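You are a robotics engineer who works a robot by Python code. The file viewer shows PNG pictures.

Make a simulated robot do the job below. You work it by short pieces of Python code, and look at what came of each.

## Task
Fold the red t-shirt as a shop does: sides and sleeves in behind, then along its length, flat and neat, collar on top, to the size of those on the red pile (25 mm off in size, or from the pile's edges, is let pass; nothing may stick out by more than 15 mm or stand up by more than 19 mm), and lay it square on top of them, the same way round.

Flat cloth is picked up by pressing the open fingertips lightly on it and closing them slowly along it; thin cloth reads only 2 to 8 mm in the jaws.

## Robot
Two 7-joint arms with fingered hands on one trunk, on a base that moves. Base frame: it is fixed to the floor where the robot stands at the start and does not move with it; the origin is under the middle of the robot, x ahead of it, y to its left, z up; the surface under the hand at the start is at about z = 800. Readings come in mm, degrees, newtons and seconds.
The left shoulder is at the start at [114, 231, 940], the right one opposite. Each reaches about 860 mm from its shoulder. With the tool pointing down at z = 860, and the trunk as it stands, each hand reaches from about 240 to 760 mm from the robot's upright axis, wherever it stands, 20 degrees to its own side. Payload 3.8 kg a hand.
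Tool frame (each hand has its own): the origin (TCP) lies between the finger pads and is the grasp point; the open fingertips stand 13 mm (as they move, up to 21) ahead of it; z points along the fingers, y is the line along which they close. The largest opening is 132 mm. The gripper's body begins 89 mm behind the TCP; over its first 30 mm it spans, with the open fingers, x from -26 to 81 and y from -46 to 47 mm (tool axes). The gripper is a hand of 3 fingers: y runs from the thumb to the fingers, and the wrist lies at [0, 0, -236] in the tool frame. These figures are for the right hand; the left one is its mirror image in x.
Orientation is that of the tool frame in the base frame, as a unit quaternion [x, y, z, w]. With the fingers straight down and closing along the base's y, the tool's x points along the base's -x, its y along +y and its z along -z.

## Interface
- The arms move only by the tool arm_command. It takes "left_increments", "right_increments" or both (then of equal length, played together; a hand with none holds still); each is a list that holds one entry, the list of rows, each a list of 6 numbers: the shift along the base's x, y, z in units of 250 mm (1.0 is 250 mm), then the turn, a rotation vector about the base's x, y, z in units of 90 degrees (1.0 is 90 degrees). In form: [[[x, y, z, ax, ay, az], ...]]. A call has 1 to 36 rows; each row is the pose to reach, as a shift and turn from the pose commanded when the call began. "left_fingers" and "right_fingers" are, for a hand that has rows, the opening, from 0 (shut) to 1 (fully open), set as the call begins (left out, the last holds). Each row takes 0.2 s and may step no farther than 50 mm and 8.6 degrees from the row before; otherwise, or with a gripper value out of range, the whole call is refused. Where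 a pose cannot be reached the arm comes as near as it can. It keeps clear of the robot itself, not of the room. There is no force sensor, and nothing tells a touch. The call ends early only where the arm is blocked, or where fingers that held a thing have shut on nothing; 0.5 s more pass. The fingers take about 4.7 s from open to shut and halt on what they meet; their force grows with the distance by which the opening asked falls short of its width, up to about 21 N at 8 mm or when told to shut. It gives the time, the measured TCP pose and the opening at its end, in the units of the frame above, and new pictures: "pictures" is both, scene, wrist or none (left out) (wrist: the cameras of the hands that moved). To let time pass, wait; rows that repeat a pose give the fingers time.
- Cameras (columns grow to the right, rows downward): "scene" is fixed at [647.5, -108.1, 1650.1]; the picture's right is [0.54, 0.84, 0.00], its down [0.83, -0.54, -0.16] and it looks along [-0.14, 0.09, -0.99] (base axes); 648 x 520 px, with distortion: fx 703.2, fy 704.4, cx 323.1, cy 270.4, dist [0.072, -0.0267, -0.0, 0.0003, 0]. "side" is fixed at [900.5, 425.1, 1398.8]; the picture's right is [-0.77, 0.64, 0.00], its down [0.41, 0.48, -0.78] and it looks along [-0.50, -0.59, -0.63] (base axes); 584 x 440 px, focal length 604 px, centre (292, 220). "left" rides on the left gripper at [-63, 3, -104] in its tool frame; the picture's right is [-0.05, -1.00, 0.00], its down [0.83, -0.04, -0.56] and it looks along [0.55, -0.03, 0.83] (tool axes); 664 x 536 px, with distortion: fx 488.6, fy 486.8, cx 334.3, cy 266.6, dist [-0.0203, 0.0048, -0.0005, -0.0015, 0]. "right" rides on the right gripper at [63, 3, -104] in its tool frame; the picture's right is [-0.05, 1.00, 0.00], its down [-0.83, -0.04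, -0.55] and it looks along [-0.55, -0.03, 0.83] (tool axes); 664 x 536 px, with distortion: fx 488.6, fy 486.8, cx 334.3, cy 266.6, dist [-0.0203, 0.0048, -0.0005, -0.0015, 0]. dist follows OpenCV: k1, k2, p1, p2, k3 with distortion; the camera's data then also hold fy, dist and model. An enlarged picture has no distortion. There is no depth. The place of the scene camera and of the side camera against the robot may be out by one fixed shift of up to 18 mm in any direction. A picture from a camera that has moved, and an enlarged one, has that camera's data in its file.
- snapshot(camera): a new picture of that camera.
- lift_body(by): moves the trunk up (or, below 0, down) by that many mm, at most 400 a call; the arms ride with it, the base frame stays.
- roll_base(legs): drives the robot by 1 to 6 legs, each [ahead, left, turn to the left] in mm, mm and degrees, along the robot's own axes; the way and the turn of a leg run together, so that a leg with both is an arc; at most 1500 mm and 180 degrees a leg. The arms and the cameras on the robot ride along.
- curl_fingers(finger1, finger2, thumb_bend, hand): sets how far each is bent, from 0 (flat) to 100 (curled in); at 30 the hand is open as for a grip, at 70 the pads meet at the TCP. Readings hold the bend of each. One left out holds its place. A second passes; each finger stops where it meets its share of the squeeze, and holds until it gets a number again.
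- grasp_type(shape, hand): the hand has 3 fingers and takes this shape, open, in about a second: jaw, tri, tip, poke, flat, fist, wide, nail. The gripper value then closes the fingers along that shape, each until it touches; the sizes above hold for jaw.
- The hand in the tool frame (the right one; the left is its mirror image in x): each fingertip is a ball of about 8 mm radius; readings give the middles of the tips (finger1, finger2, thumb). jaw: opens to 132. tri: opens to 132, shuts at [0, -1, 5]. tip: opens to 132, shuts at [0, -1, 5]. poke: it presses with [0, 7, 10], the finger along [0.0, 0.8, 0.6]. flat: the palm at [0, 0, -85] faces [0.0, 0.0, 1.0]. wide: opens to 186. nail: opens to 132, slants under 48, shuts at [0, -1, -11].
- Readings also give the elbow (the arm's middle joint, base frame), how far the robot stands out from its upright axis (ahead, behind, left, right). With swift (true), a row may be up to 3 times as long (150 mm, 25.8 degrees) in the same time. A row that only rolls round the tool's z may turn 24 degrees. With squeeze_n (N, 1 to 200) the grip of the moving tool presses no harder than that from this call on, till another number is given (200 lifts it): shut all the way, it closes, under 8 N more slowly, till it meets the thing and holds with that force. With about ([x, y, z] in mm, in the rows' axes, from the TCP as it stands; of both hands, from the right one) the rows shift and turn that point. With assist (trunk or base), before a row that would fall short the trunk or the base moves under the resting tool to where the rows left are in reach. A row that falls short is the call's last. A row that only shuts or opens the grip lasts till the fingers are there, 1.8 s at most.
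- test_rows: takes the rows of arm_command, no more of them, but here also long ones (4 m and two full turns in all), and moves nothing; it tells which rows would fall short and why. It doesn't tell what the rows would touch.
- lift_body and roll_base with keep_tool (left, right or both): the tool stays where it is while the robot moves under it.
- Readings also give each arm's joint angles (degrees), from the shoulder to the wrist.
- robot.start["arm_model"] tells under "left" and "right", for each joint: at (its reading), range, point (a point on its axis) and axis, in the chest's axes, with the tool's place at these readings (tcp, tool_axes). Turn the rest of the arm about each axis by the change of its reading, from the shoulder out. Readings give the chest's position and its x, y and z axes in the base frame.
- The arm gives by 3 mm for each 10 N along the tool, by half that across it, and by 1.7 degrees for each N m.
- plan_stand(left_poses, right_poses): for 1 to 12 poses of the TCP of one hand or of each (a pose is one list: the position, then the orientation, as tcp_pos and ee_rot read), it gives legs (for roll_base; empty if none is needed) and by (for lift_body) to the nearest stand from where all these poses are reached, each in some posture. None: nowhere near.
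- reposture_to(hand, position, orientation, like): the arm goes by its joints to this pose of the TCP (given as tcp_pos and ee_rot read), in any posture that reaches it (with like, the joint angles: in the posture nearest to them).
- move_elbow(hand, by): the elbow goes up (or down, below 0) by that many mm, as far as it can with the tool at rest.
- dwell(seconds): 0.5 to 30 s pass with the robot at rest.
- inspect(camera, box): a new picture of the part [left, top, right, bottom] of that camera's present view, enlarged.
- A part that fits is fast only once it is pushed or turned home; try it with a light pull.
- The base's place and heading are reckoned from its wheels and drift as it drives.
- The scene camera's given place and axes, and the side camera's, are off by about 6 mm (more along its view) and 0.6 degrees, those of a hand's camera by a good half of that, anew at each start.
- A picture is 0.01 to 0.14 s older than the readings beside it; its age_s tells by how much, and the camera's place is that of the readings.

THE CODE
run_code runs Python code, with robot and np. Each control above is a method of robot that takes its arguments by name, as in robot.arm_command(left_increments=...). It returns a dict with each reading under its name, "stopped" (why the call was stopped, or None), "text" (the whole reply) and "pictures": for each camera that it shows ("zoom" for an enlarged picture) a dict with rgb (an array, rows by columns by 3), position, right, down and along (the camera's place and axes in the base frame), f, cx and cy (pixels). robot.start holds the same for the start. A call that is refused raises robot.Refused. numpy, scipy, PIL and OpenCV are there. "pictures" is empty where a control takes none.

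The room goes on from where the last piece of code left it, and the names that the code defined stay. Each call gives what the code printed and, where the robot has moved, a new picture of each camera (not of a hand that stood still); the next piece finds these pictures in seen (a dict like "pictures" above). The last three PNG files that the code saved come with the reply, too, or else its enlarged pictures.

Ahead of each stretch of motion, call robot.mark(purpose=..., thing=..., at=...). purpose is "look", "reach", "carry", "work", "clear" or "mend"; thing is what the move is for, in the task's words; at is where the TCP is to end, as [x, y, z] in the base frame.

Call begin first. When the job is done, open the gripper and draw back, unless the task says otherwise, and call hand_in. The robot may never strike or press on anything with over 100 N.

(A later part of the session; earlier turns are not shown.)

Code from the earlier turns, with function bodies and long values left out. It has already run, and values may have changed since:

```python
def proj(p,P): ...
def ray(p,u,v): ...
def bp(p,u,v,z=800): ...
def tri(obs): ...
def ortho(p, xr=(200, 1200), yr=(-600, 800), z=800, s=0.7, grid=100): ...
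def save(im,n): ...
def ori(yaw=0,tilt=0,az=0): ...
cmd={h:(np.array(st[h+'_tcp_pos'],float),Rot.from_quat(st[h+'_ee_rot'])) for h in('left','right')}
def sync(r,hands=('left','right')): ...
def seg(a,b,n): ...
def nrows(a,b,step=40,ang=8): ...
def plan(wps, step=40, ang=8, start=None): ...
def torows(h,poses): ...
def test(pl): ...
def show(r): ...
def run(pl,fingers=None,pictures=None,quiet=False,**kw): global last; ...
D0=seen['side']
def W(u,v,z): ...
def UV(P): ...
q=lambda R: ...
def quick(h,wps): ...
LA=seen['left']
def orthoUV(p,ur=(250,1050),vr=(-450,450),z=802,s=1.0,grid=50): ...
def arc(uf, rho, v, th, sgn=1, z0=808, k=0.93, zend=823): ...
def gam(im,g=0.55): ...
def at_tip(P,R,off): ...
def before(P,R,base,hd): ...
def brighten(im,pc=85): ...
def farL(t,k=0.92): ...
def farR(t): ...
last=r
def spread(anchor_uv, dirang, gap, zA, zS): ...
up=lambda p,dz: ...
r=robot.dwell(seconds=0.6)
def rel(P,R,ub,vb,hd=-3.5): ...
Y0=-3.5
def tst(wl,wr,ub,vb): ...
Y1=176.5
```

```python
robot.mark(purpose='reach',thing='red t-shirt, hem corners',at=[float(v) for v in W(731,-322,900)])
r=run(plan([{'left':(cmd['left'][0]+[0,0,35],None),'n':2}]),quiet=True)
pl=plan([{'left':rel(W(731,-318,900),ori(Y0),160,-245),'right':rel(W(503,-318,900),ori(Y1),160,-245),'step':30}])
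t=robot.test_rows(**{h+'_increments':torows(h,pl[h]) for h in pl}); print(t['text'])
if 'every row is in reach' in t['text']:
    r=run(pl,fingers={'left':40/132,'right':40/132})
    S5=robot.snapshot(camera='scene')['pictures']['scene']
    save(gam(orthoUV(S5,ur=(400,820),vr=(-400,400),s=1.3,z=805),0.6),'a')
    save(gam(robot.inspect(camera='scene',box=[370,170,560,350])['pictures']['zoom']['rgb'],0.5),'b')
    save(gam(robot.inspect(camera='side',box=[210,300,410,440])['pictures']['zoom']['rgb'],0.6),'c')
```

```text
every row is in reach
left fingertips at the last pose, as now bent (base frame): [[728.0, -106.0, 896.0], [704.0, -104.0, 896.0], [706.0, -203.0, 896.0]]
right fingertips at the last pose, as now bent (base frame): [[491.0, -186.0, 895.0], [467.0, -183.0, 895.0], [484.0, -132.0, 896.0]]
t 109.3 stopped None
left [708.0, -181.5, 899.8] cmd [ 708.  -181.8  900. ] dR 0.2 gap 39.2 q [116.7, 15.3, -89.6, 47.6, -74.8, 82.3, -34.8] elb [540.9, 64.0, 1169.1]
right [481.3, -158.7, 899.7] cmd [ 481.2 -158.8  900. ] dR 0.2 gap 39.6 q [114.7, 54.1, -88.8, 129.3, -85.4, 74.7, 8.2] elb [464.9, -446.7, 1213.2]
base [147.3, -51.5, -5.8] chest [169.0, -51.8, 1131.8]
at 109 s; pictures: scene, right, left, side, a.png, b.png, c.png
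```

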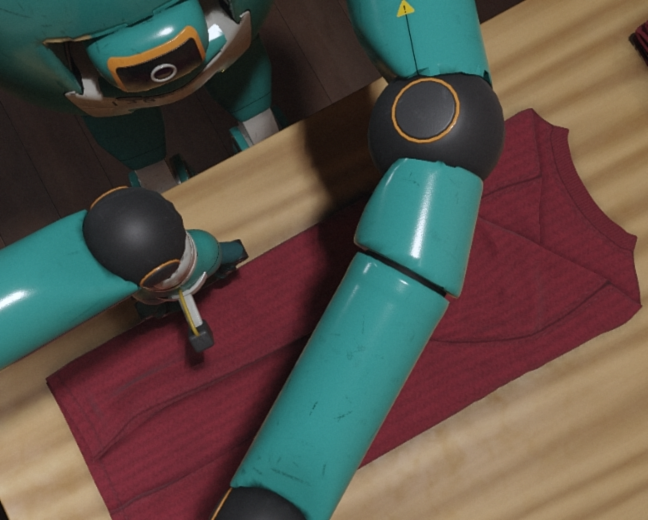

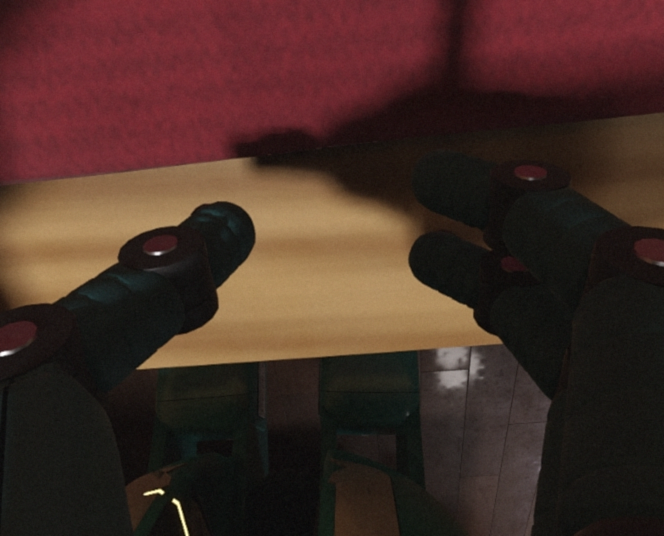

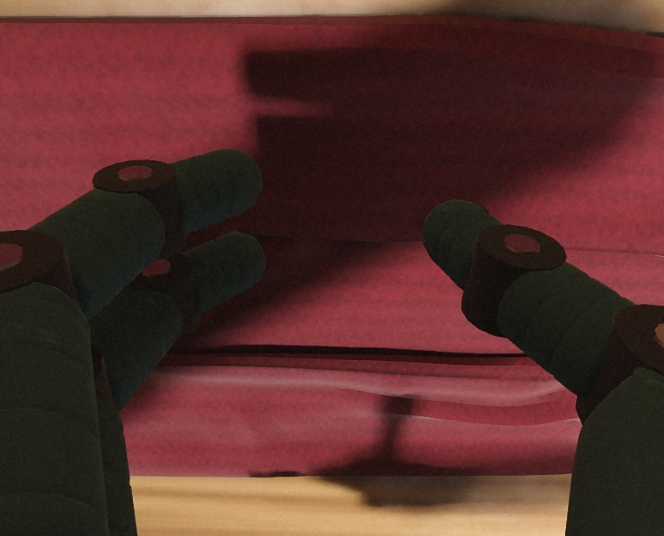

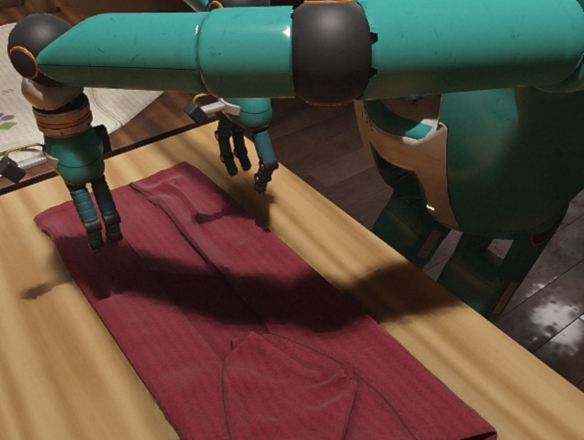

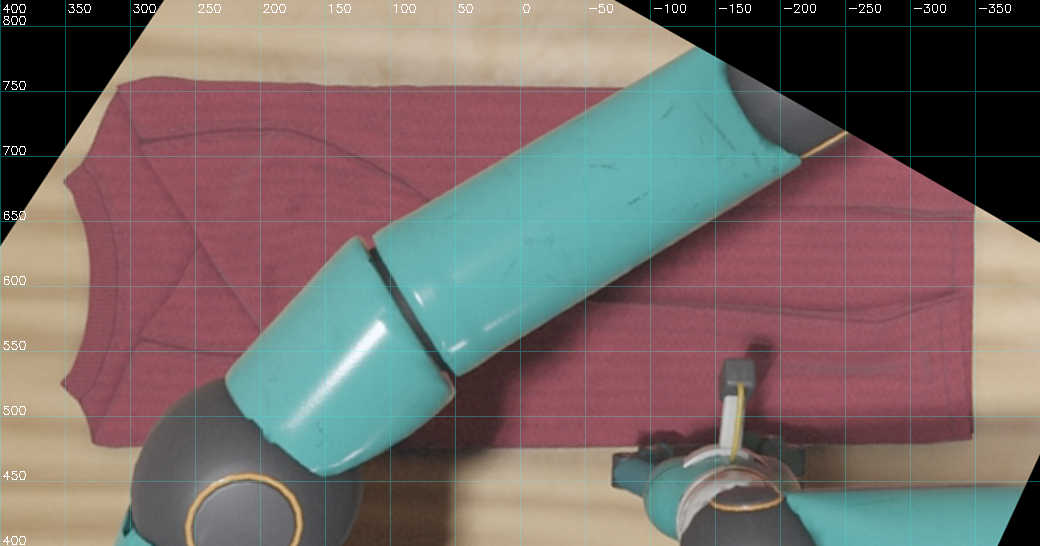

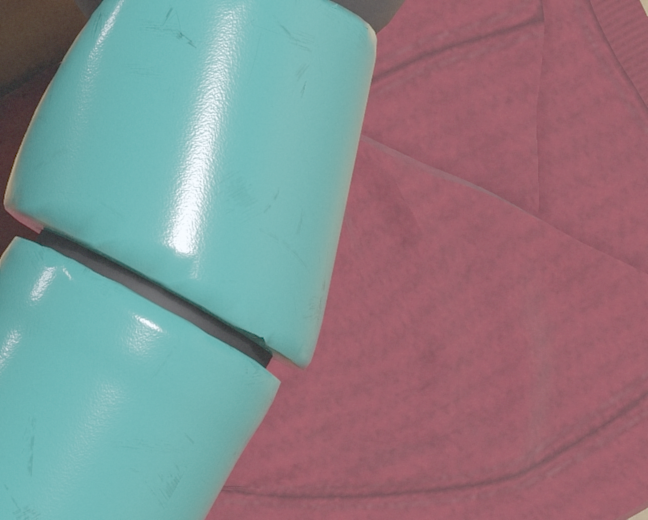

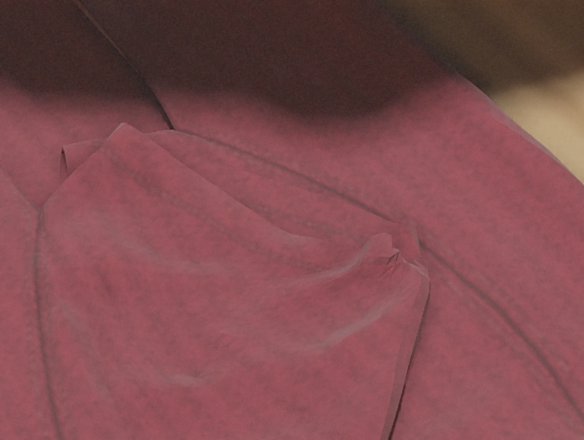

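```python
def leg_to(ub,vb,hd=-3.5):
    b=last['robot x, y, heading']; d=W(ub,vb,0)[:2]-np.array(b[:2]); dh=hd-b[2]; m=np.radians(b[2]+dh/2)
    k=1 if abs(dh)<1e-3 else np.radians(dh/2)/np.sin(np.radians(dh/2))
    return [float(k*(d[0]*np.cos(m)+d[1]*np.sin(m))),float(k*(-d[0]*np.sin(m)+d[1]*np.cos(m))),float(dh)]
lg=leg_to(160,-245);print(lg)
r=robot.roll_base(legs=[lg]); last=r; sync(r); show(r); print(UV(cmd['left'][0]),UV(cmd['right'][0]))
Lp=robot.snapshot(camera='left')['pictures']['left'];Rp=robot.snapshot(camera='right')['pictures']['right']
save(gam(orthoUV(Lp,ur=(430,800),vr=(-420,-200),s=2,z=805,grid=25),0.5),'a')
save(gam(orthoUV(Rp,ur=(380,600),vr=(-420,-200),s=2.5,z=805,grid=25),0.5),'b')
```

```text
[13.895636204482262, -202.36398663600292, 2.3]
t 111.8 stopped None
left [709.6, -366.2, 900.0] cmd [ 709.6 -366.2  900. ] dR 0.0 gap 39.2 q [116.8, 15.5, -89.7, 48.0, -74.9, 82.1, -34.4] elb [534.0, -127.9, 1169.9]
right [482.1, -352.0, 899.9] cmd [ 482.1 -352.   899.9] dR 0.0 gap 39.6 q [114.6, 54.2, -88.8, 129.3, -85.4, 74.6, 8.3] elb [476.9, -641.8, 1212.8]
base [146.7, -251.6, -3.5] chest [166.5, -256.7, 1131.9]
[ 730.6 -322.2  900. ] [ 502.7 -321.9  899.9]
at 112 s; pictures: scene, right, left, side, a.png, b.png
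```

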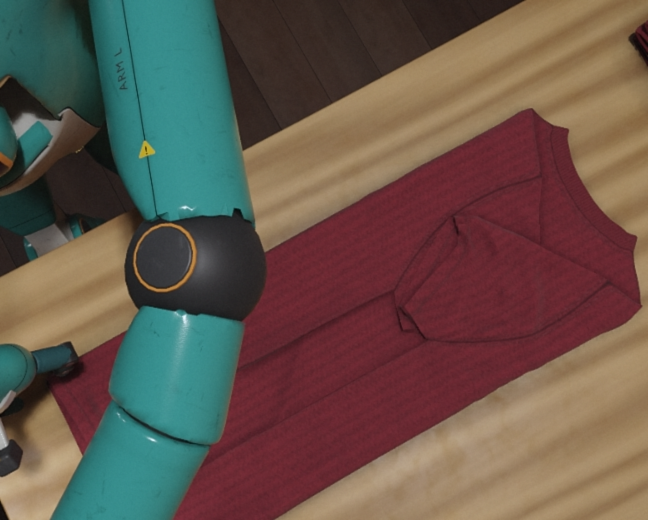

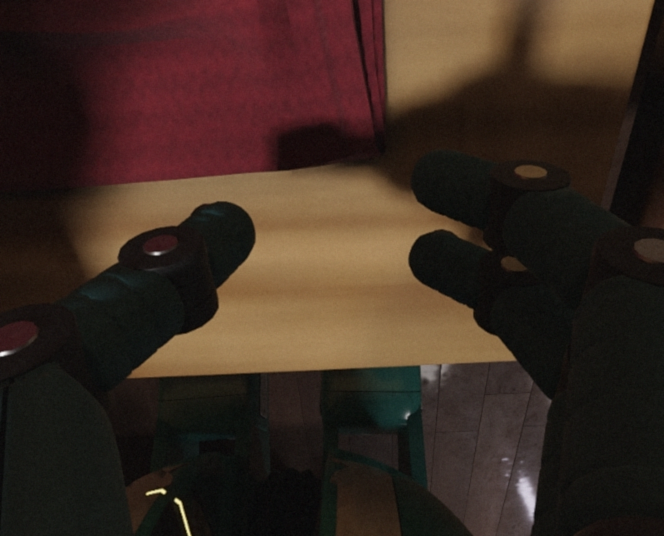

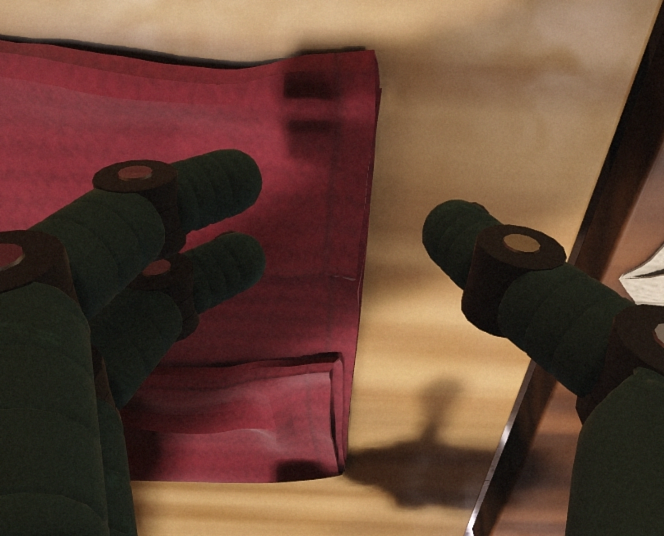

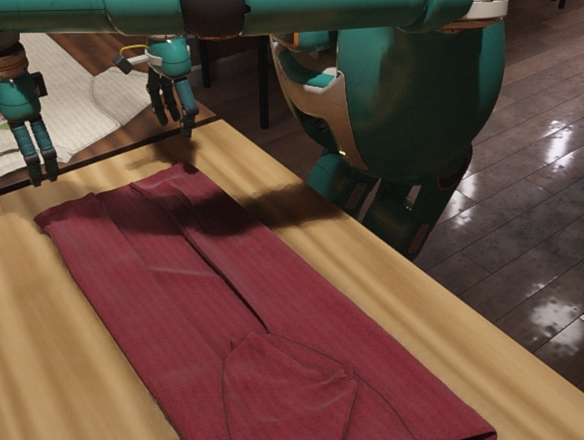

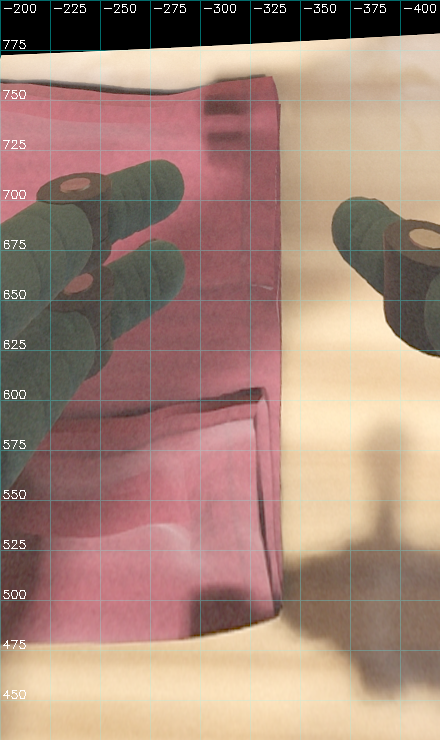

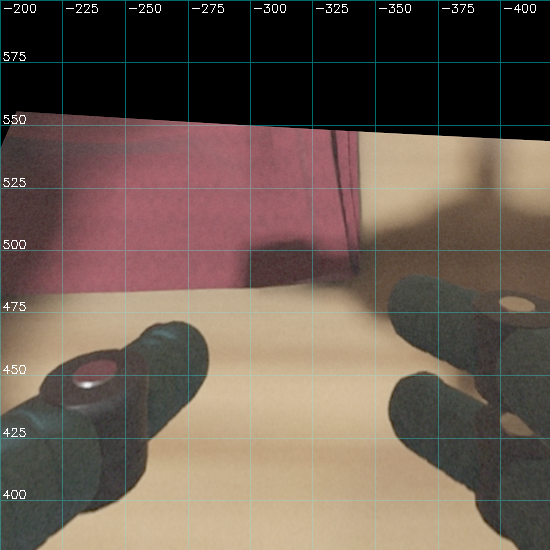

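```python
hL=(738,-304);hR=(509,-305);RL=ori(Y0,1,86.5);RR=ori(Y1,1,-93.5)
pl=plan([{'left':(W(*hL,830),RL),'right':(W(*hR,830),RR),'step':25},{'left':(W(*hL,816),RL),'right':(W(*hR,816),RR),'step':5}])
t=robot.test_rows(**{h+'_increments':torows(h,pl[h]) for h in pl}); print(t['text'])
if 'every row is in reach' in t['text']:
    r=run(pl)
    robot.mark(purpose='work',thing='red t-shirt, pinch hem corners',at=[float(v) for v in W(hL[0],hL[1]+16,817)])
    pl=plan([{'left':(W(hL[0],hL[1]+16,816),RL),'right':(W(hR[0],hR[1]+16,816),RR),'n':7},{'left':(W(hL[0],hL[1]+16,817),RL),'right':(W(hR[0],hR[1]+16,817),RR),'n':3}])
    r=run(pl,fingers={'left':0,'right':0}); print(r['left_fingertips'],r['right_fingertips'])
    a=robot.inspect(camera='left',box=[200,80,500,330])['pictures']['zoom'];b=robot.inspect(camera='right',box=[200,80,500,330])['pictures']['zoom']
    save(gam(a['rgb'],0.45),'a');save(gam(b['rgb'],0.45),'b')
```

```text
every row is in reach
left fingertips at the last pose, as now bent (base frame): [[732.0, -322.0, 811.0], [708.0, -320.0, 811.0], [716.0, -378.0, 810.0]]
right fingertips at the last pose, as now bent (base frame): [[500.0, -365.0, 811.0], [476.0, -364.0, 811.0], [491.0, -307.0, 811.0]]
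t 113.4 stopped None
left [718.3, -349.2, 817.1] cmd [ 718.1 -348.5  816. ] dR 0.2 gap 39.2 q [109.2, 13.0, -92.6, 44.1, -78.4, 76.3, -37.3] elb [534.1, -128.1, 1122.1]
right [489.5, -336.3, 818.1] cmd [ 489.4 -335.5  816. ] dR 0.2 gap 40.0 q [106.5, 45.7, -94.4, 123.2, -97.4, 71.4, 10.7] elb [498.0, -613.1, 1156.9]
base [146.7, -252.0, -3.5] chest [166.0, -257.9, 1131.8]
t 115.9 stopped None
left [719.2, -333.5, 817.7] cmd [ 719.  -332.5  817. ] dR 0.2 gap 0.0 q [109.3, 16.7, -92.8, 49.1, -78.8, 75.8, -35.9] elb [540.1, -108.9, 1124.9]
right [490.2, -320.7, 818.9] cmd [ 490.4 -319.5  817. ] dR 0.3 gap 1.9 q [108.1, 42.8, -94.6, 121.6, -96.4, 71.3, 12.0] elb [504.0, -596.0, 1158.9]
base [146.7, -252.0, -3.5] chest [166.7, -258.1, 1131.0]
[[-12.7, 3.9, 6.0], [12.0, 7.1, 3.9], [-0.6, -10.8, 3.9]] [[12.2, 10.6, 4.9], [-12.0, 8.5, 6.1], [0.9, -10.3, 3.9]]
at 116 s; pictures: scene, right, left, side, a.png, b.png
```

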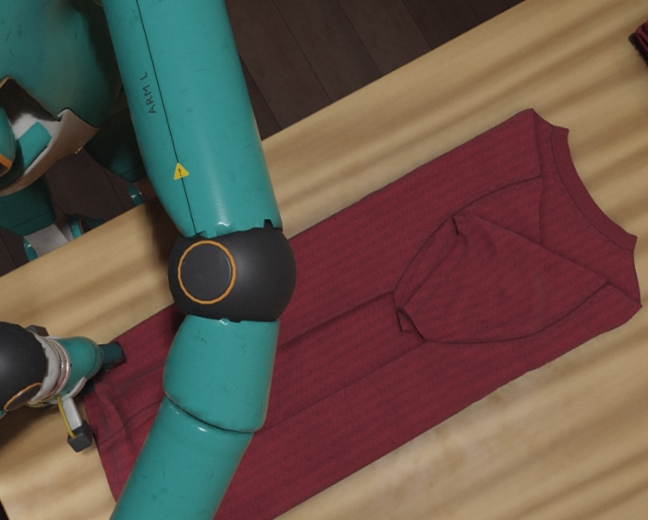

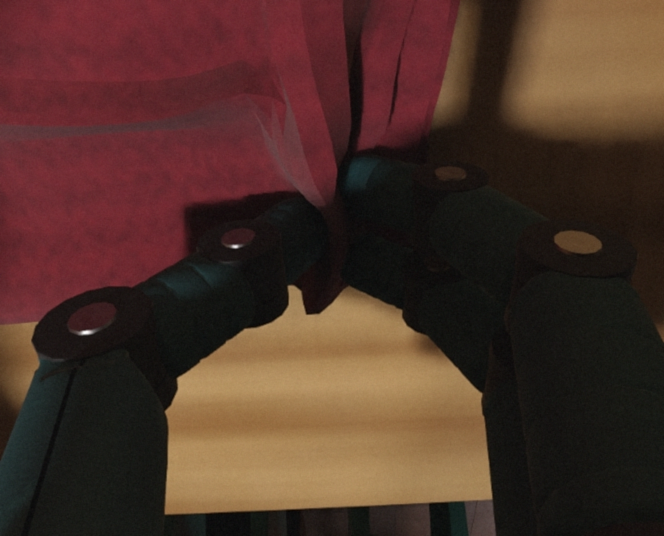

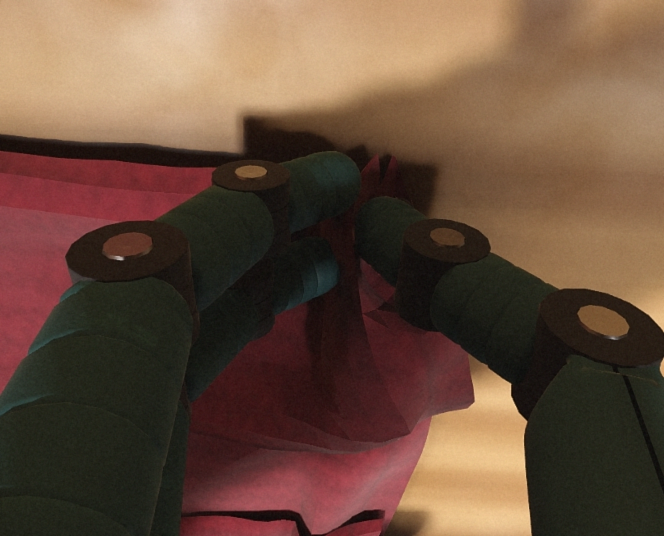

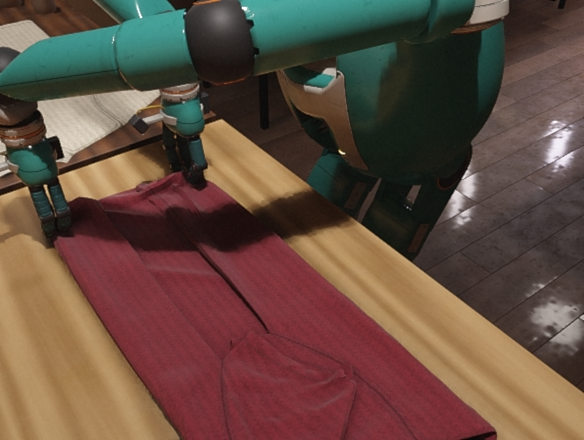

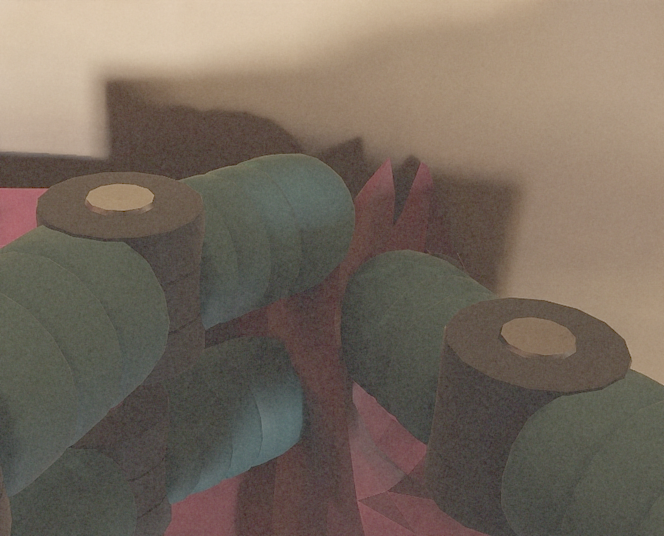

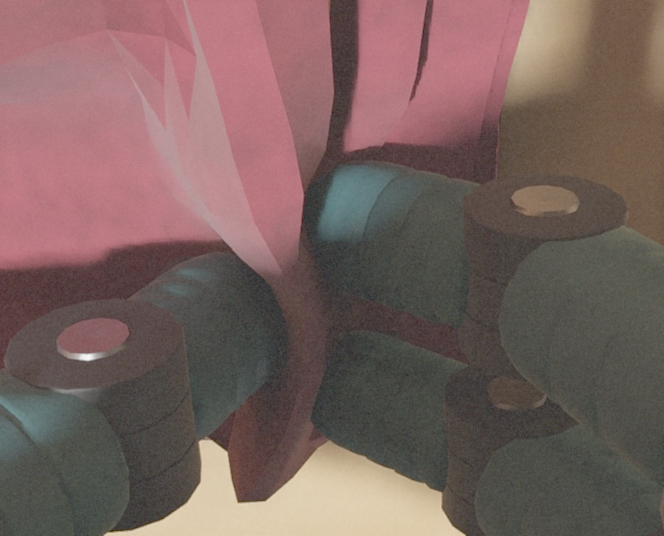

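```python
robot.mark(purpose='work',thing='red t-shirt, fold hem up to the collar',at=[float(v) for v in W(738,272,835)])
vz=[(-287,826),(-284,845),(-277,870),(-267,897),(-254,923),(-238,948),(-218,972),(-195,995)]
pl={'left':[(W(hL[0]+min(2,i*0.5),v,z),RL) for i,(v,z) in enumerate(vz)],'right':[(W(hR[0]-min(2,i*0.5),v,z),RR) for i,(v,z) in enumerate(vz)]}
t=robot.test_rows(**{h+'_increments':torows(h,pl[h]) for h in pl}); print(t['text'])
if 'every row is in reach' in t['text']:
    r=run(pl); print(r['left_fingertips'],r['right_fingertips'])
```

```text
every row is in reach
left fingertips at the last pose, as now bent (base frame): [[739.0, -237.0, 989.0], [715.0, -233.0, 990.0], [726.0, -251.0, 991.0]]
right fingertips at the last pose, as now bent (base frame): [[506.0, -236.0, 990.0], [482.0, -234.0, 989.0], [495.0, -217.0, 991.0]]
t 118.3 stopped None
left [727.5, -241.1, 995.1] cmd [ 726.7 -239.8  995. ] dR 0.3 gap 0.0 q [120.9, 38.3, -86.9, 66.3, -72.9, 89.2, -37.1] elb [539.0, -11.1, 1230.1]
right [493.5, -227.3, 995.1] cmd [ 494.1 -225.6  995. ] dR 0.2 gap 0.7 q [125.7, 34.1, -78.7, 108.4, -71.7, 84.6, 9.9] elb [500.1, -521.0, 1254.9]
base [146.7, -252.0, -3.5] chest [166.2, -258.6, 1132.5]
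[[-12.7, 3.9, 6.0], [12.0, 7.1, 3.9], [0.2, -8.0, 2.9]] [[11.8, 8.1, 4.9], [-12.5, 8.1, 4.4], [0.0, -7.3, 3.7]]
at 118 s; pictures: scene, right, left, side
```

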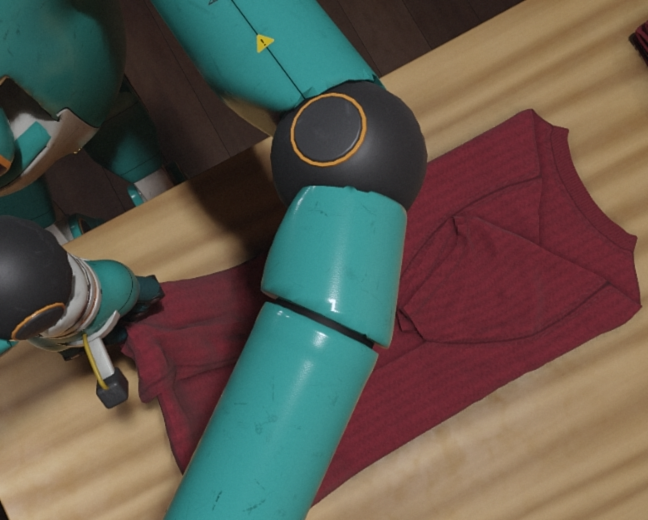

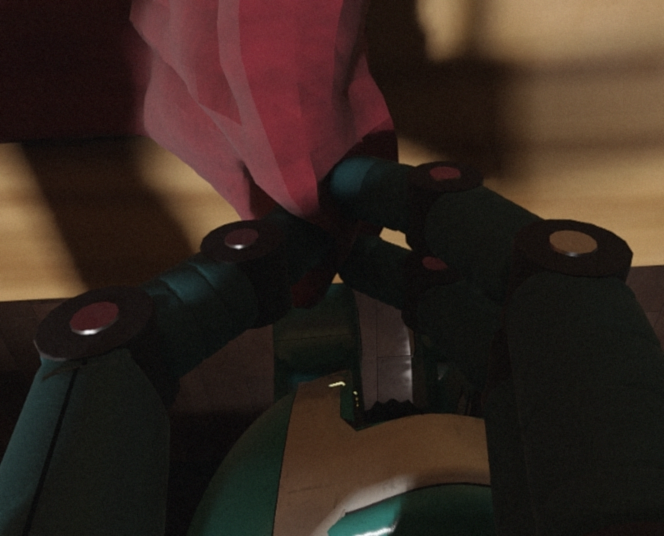

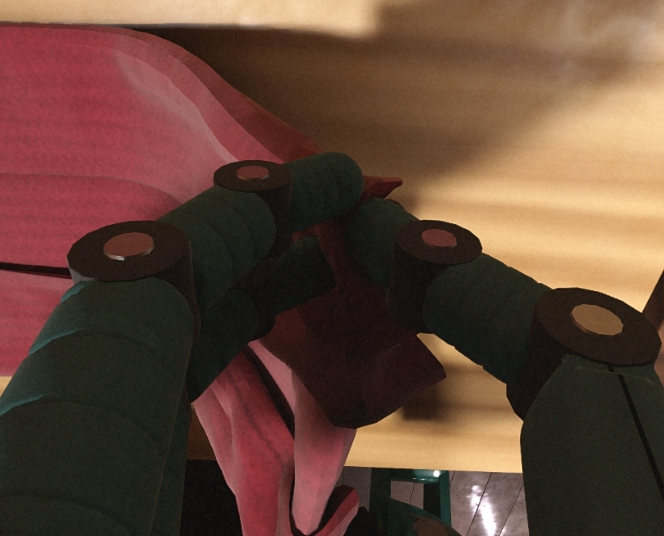

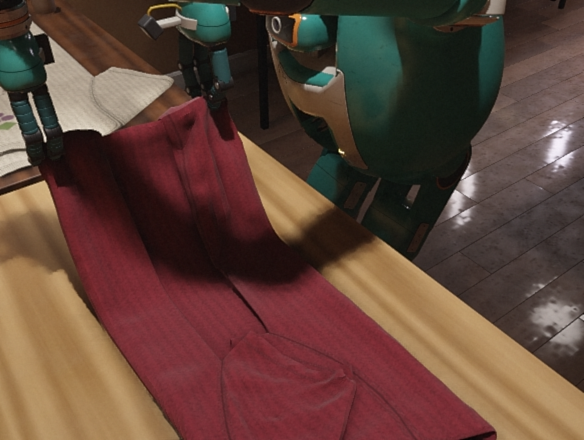

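```python
def tst2(wl,wr,ub,vb):
    t=robot.test_rows(left_increments=torows('left',[rel(*w,ub,vb) for w in wl]),right_increments=torows('right',[rel(*w,ub,vb) for w in wr])); print(ub,vb,t['text'].split('left fingertips')[0])
for vb,tl in[(45,0),(45,12),(45,25),(75,20),(75,30)]:
    print(tl);tst2([(W(740,105,1025),RL),(W(740,200,920),ori(Y0,tl/2,-93.5)),(W(740,272,835),ori(Y0,tl,-93.5))],[(W(507,105,1025),RR),(W(507,200,920),ori(Y1,tl/2,-93.5)),(W(507,272,835),ori(Y1,tl,-93.5))],162,vb)
```

```text
0
162 45 every row is in reach

12
162 45 every row is in reach

25
162 45 right hand would fall short: row 3 (row 3: joint 2 at its end (1 is at the shoulder); short by 24.0 mm and 3.0 degrees; no clear posture reaches the last pose from here; it does with the base 71.0 mm ahead and 71.0 to the left; it does with the tool turned by [30.0, -2.0, 0.0] degrees about the base axes; with assist the robot looks for a place from which the rows are in reach)

20
162 75 every row is in reach

30
162 75 right hand would fall short: row 3 (row 3: joint 2 at its end (1 is at the shoulder); short by 16.0 mm and 2.0 degrees; no clear posture reaches the last pose from here; it does with the base 71.0 mm ahead and 71.0 to the left; it does with the tool turned by [15.0, -1.0, 0.0] degrees about the base axes; with assist the robot looks for a place from which the rows are in reach)
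at 119 s; pictures: scene, side
```

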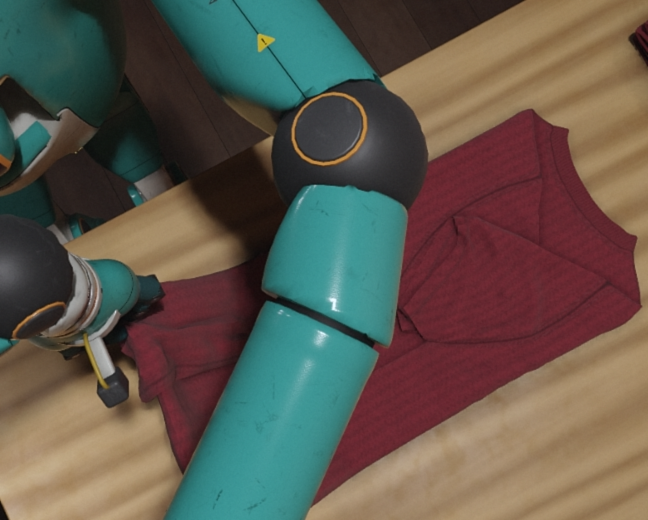

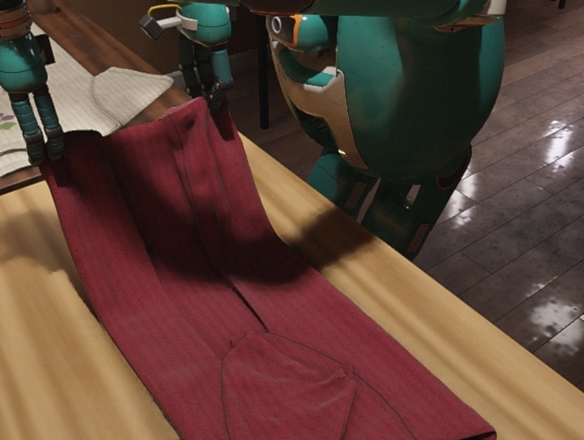

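```python
r=run(plan([{'left':(W(740,-182,1025),RL),'right':(W(507,-182,1025),RR),'n':2}]),quiet=True)
lg=leg_to(162,52);print(lg)
r=robot.roll_base(legs=[lg]); last=r; sync(r); show(r); print(UV(cmd['left'][0]),UV(cmd['right'][0]),r['left_fingertips'],r['right_fingertips'])
save(gam(orthoUV(robot.snapshot(camera='scene')['pictures']['scene'],ur=(400,820),vr=(-200,400),s=1.3,z=805),0.6),'a')
```

```text
[0.18939310872818638, 294.5741484525469, 0.0]
t 123.3 stopped None
left [746.0, 64.5, 1024.6] cmd [ 746.    64.5 1024.6] dR 0.0 gap 0.0 q [122.9, 40.2, -85.9, 65.9, -71.8, 92.2, -38.5] elb [552.1, 289.0, 1243.3]
right [513.5, 77.7, 1024.5] cmd [ 513.5   77.7 1024.5] dR 0.0 gap 0.7 q [128.3, 32.7, -76.5, 104.3, -68.7, 87.3, 8.7] elb [516.0, -217.0, 1268.1]
base [165.7, 31.1, -3.5] chest [184.6, 31.9, 1132.7]
[ 740.7  109.9 1024.6] [ 507.8  108.9 1024.5] [[-12.7, 3.9, 6.0], [12.0, 7.1, 3.9], [0.2, -8.0, 2.9]] [[11.8, 8.1, 4.9], [-12.5, 8.1, 4.4], [0.0, -7.3, 3.7]]
at 124 s; pictures: scene, right, left, side, a.png
```

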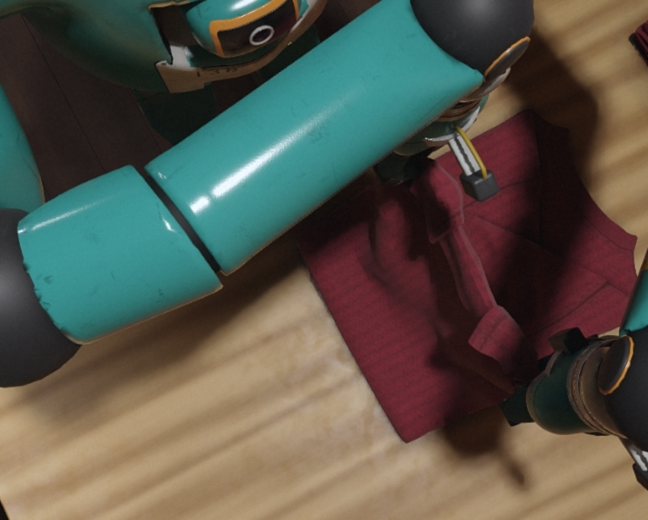

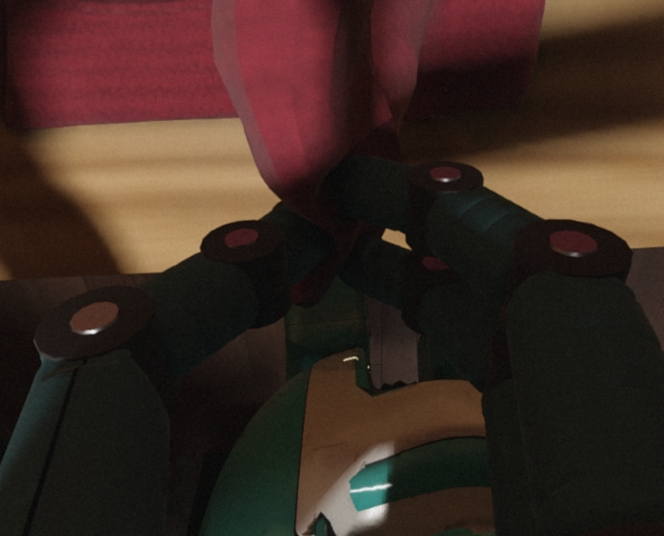

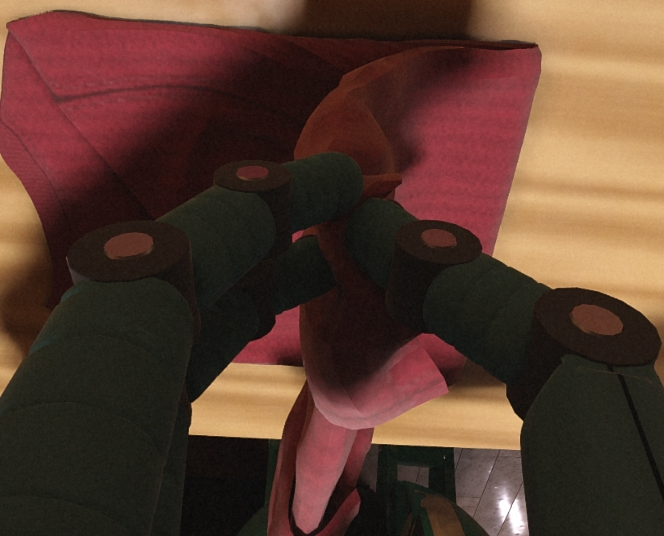

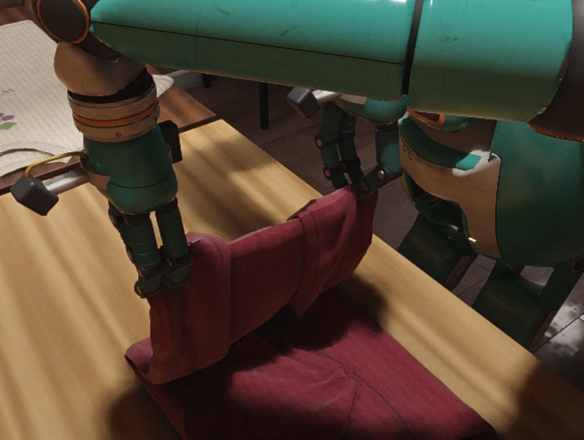

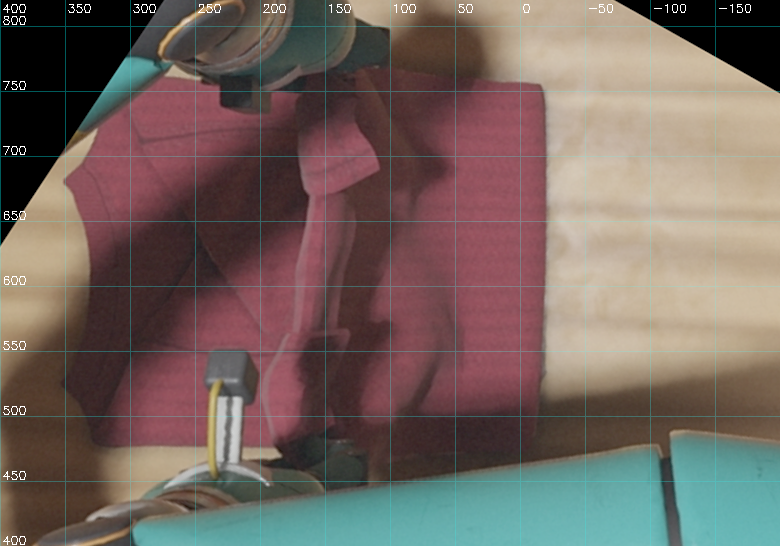

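```python
vz=[(130,1008),(152,988),(174,967),(195,945),(215,922),(233,899),(249,877),(262,856),(271,838)]
n=len(vz)
pl={'left':[(W(740,v,z),ori(Y0,10*(i+1)/n,-93.5)) for i,(v,z) in enumerate(vz)],'right':[(W(508,v,z),ori(Y1,10*(i+1)/n,-93.5)) for i,(v,z) in enumerate(vz)]}
t=robot.test_rows(**{h+'_increments':torows(h,pl[h]) for h in pl}); print(t['text'])
if 'every row is in reach' in t['text']:
    r=run(pl); print(r['left_fingertips'],r['right_fingertips'])
    save(gam(orthoUV(robot.snapshot(camera='scene')['pictures']['scene'],ur=(400,820),vr=(-100,400),s=1.6,z=812),0.6),'a')
```

```text
every row is in reach
left fingertips at the last pose, as now bent (base frame): [[767.0, 228.0, 831.0], [744.0, 232.0, 832.0], [755.0, 217.0, 836.0]]
right fingertips at the last pose, as now bent (base frame): [[535.0, 230.0, 834.0], [511.0, 232.0, 834.0], [524.0, 247.0, 833.0]]
t 125.9 stopped None
left [755.5, 226.1, 838.1] cmd [755.2 225.3 838. ] dR 0.3 gap 0.0 q [98.0, 61.3, -86.7, 78.2, -75.2, 68.6, -55.4] elb [521.0, 432.0, 1148.1]
right [523.2, 239.9, 838.0] cmd [523.6 239.5 838. ] dR 0.1 gap 0.7 q [120.2, -12.0, -90.4, 53.5, -77.9, 84.9, -1.7] elb [470.0, -4.0, 1142.2]
base [165.7, 31.3, -3.5] chest [184.5, 32.0, 1132.9]
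[[-12.7, 3.9, 6.0], [12.0, 7.1, 3.9], [0.2, -8.0, 2.9]] [[11.8, 8.1, 4.9], [-12.5, 8.1, 4.4], [0.0, -7.3, 3.7]]
at 126 s; pictures: scene, right, left, side, a.png
```

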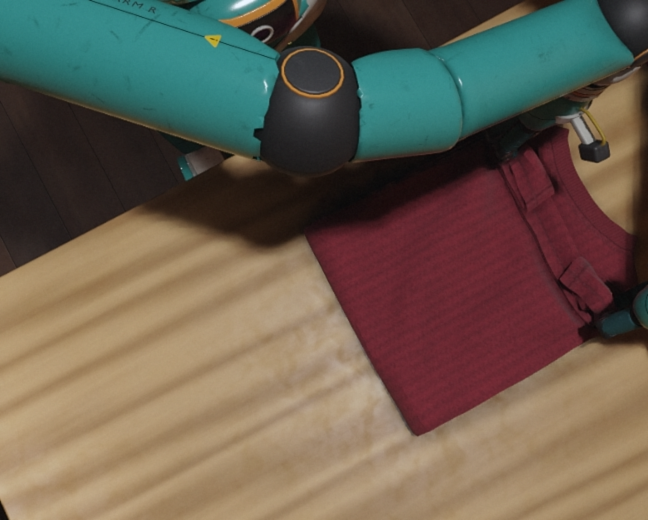

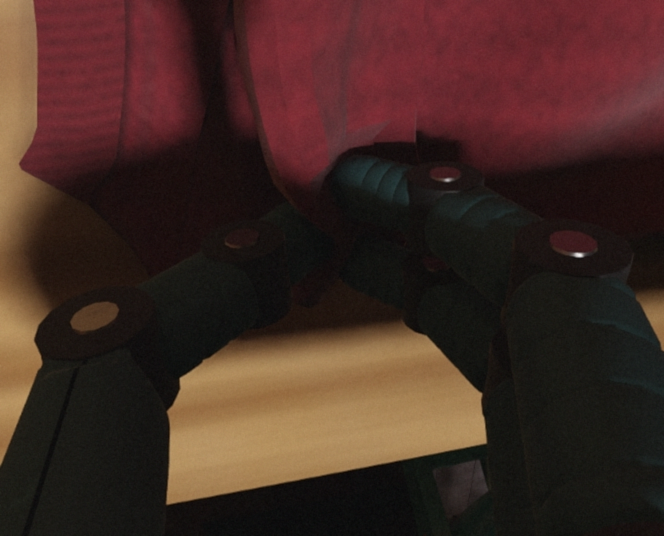

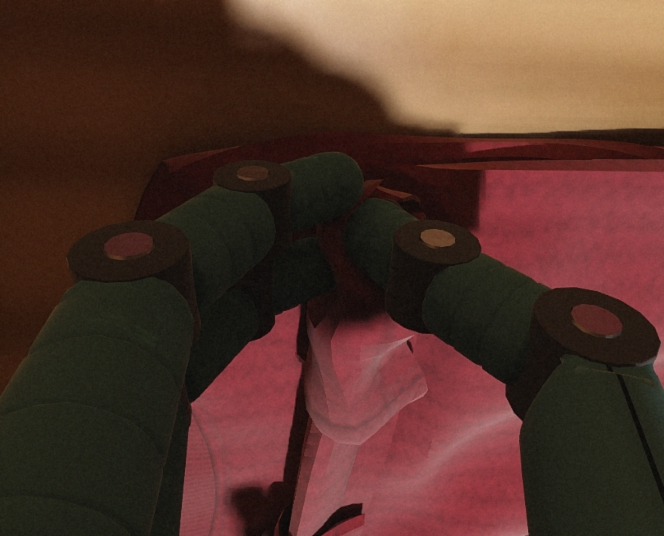

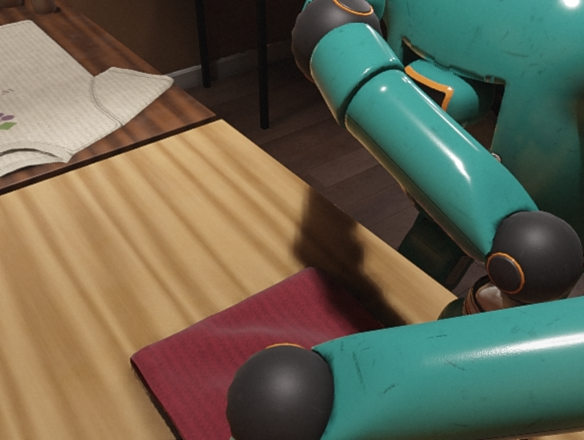

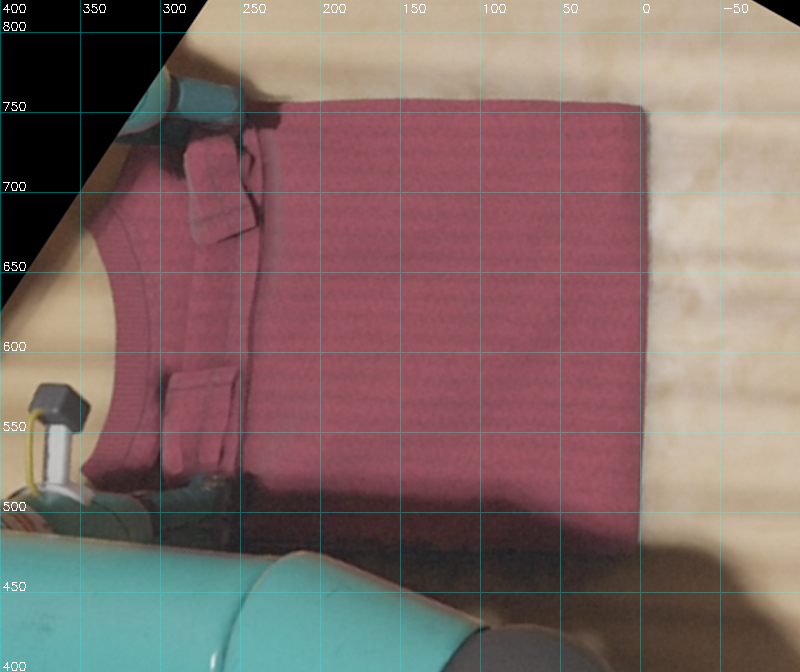

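```python
robot.mark(purpose='clear',thing='red t-shirt, let go of the hem',at=[float(v) for v in W(740,300,880)])
pl=plan([{'left':(W(740,282,837),ori(Y0,3,-93.5)),'right':(W(508,282,837),ori(Y1,3,-93.5)),'n':4},
         {'left':(W(740,305,850),ori(Y0)),'right':(W(508,305,850),ori(Y1)),'n':3},
         {'left':(W(740,300,895),ori(Y0)),'right':(W(508,300,895),ori(Y1)),'n':2}])
t=robot.test_rows(**{h+'_increments':torows(h,pl[h]) for h in pl}); print(t['text'])
if 'every row is in reach' in t['text']:
    r=run(pl,fingers={'left':26/132,'right':26/132},pictures='wrist')
    save(gam(r['pictures']['left']['rgb'],0.6),'b')
    robot.mark(purpose='reach',thing='red t-shirt, folded end',at=[float(v) for v in W(725,15,900)])
    pl=plan([{'left':(W(725,15,905),ori(Y0)),'right':(W(510,15,905),ori(Y1)),'step':35}])
    t=robot.test_rows(**{h+'_increments':torows(h,pl[h]) for h in pl}); print(t['text'])
    if 'every row is in reach' in t['text']:
        r=run(pl,fingers={'left':56/132,'right':56/132})
        save(gam(orthoUV(robot.snapshot(camera='scene')['pictures']['scene'],ur=(400,820),vr=(-100,400),s=1.6,z=812),0.6),'a')
```

```text
every row is in reach
left fingertips at the last pose, as now bent (base frame): [[769.0, 258.0, 889.0], [746.0, 262.0, 890.0], [757.0, 247.0, 892.0]]
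right fingertips at the last pose, as now bent (base frame): [[537.0, 260.0, 890.0], [513.0, 262.0, 890.0], [526.0, 277.0, 891.0]]
t 128.2 stopped None
left [756.8, 255.5, 894.8] cmd [756.9 254.3 895. ] dR 0.4 gap 27.0 q [105.5, 63.2, -88.3, 80.3, -79.3, 78.6, -51.6] elb [518.9, 431.0, 1184.0]
right [524.7, 268.9, 894.8] cmd [525.4 268.4 895. ] dR 0.1 gap 26.6 q [124.0, -6.1, -84.0, 60.7, -77.7, 80.4, 1.0] elb [483.9, -23.9, 1174.0]
base [165.7, 31.3, -3.5] chest [184.4, 32.5, 1132.9]
every row is in reach
left fingertips at the last pose, as now bent (base frame): [[738.0, -8.0, 900.0], [714.0, -7.0, 900.0], [723.0, -51.0, 901.0]]
right fingertips at the last pose, as now bent (base frame): [[521.0, -37.0, 900.0], [497.0, -36.0, 900.0], [511.0, 6.0, 901.0]]
t 130.5 stopped None
left [724.3, -28.6, 904.5] cmd [724.6 -29.3 905. ] dR 0.2 gap 55.9 q [114.3, 25.4, -86.9, 61.7, -78.3, 82.1, -30.7] elb [562.9, 221.1, 1176.0]
right [510.3, -14.8, 904.7] cmd [510.  -16.2 905. ] dR 0.2 gap 55.5 q [117.5, 45.7, -89.4, 122.8, -83.6, 73.8, 10.3] elb [515.0, -304.0, 1221.0]
base [165.7, 31.4, -3.5] chest [184.3, 33.3, 1133.1]
at 131 s; pictures: scene, right, left, side, b.png, a.png
```

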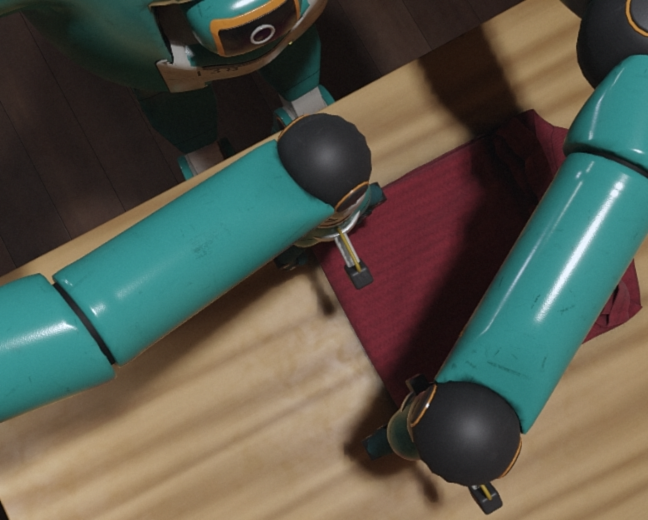

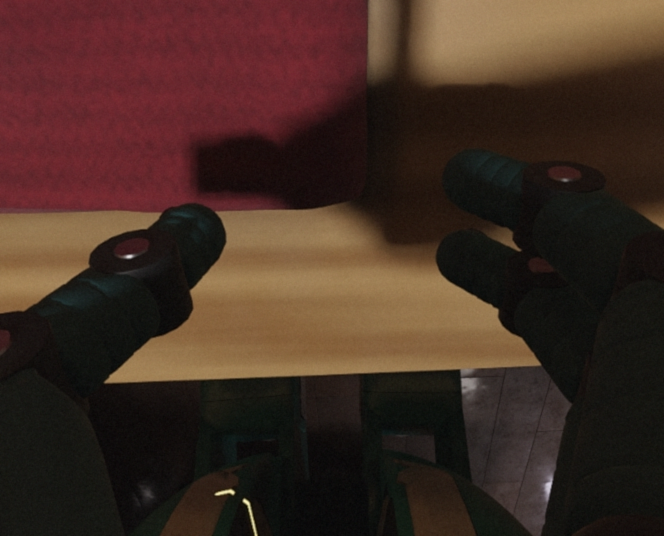

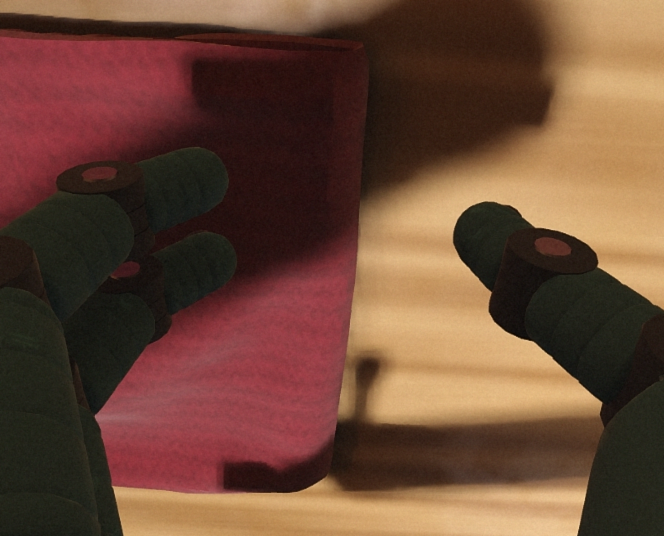

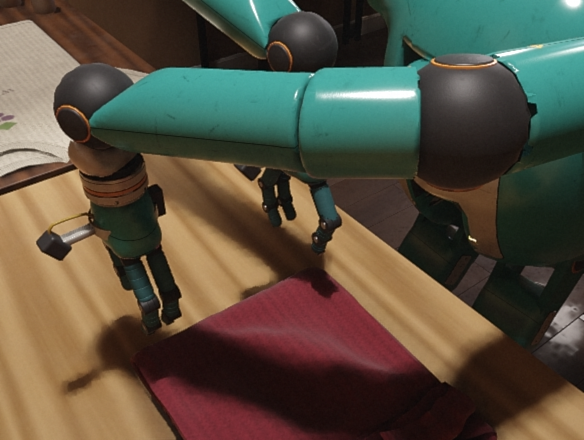

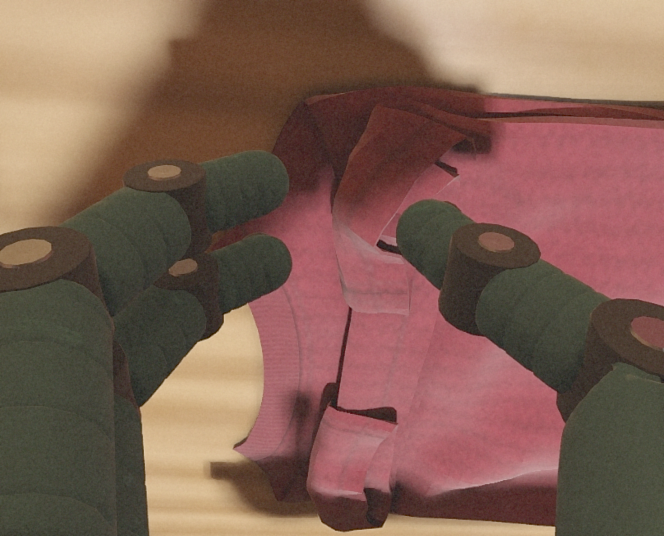

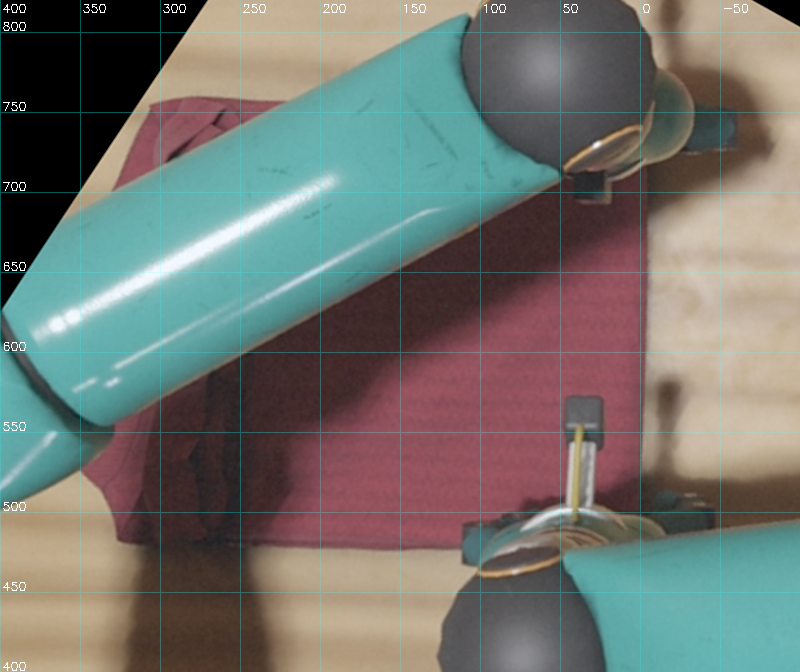

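```python
Lp=seen['left'];Rp=seen['right']
print('L nose',[UV(bp(Lp,*p,809)) for p in [(368,70),(360,200),(350,330),(331,465)]],'far edge',UV(bp(Lp,200,37,812)),UV(bp(Lp,10,34,812)),'near',UV(bp(Lp,200,492,808)))
print('R nose',[UV(bp(Rp,*p,809)) for p in [(368,5),(367,100),(364,190)]],'near edge',UV(bp(Rp,260,209,808)),UV(bp(Rp,10,212,808)))
Sx=seen['scene'];Dx=seen['side']
print('scene nose',UV(bp(Sx,330,285,809)),UV(bp(Sx,385,385,809)))
c=robot.inspect(camera='side',box=[120,320,220,420])['pictures']['zoom']
save(gam(c['rgb'],0.5),'c')
save(gam(robot.inspect(camera='left',box=[150,0,400,120])['pictures']['zoom']['rgb'],0.4),'b')
```

```text
L nose [array([748.6,   3.4, 809. ]), array([693.2,   2. , 809. ]), array([616.2,   1. , 809. ]), array([495.2,   5.1, 809. ])] far edge [757.5  66.1 812. ] [755.2 135.4 812. ] near [456.8  96.9 808. ]
R nose [array([5.541e+02, 5.000e-01, 8.090e+02]), array([520.4,   1.4, 809. ]), array([481.3,   3.3, 809. ])] near edge [473.9  50.6 808. ] [478.4 164.9 808. ]
scene nose [551.2  -1.5 809. ] [686.3  -3.5 809. ]
at 131 s; pictures: c.png, b.png
```

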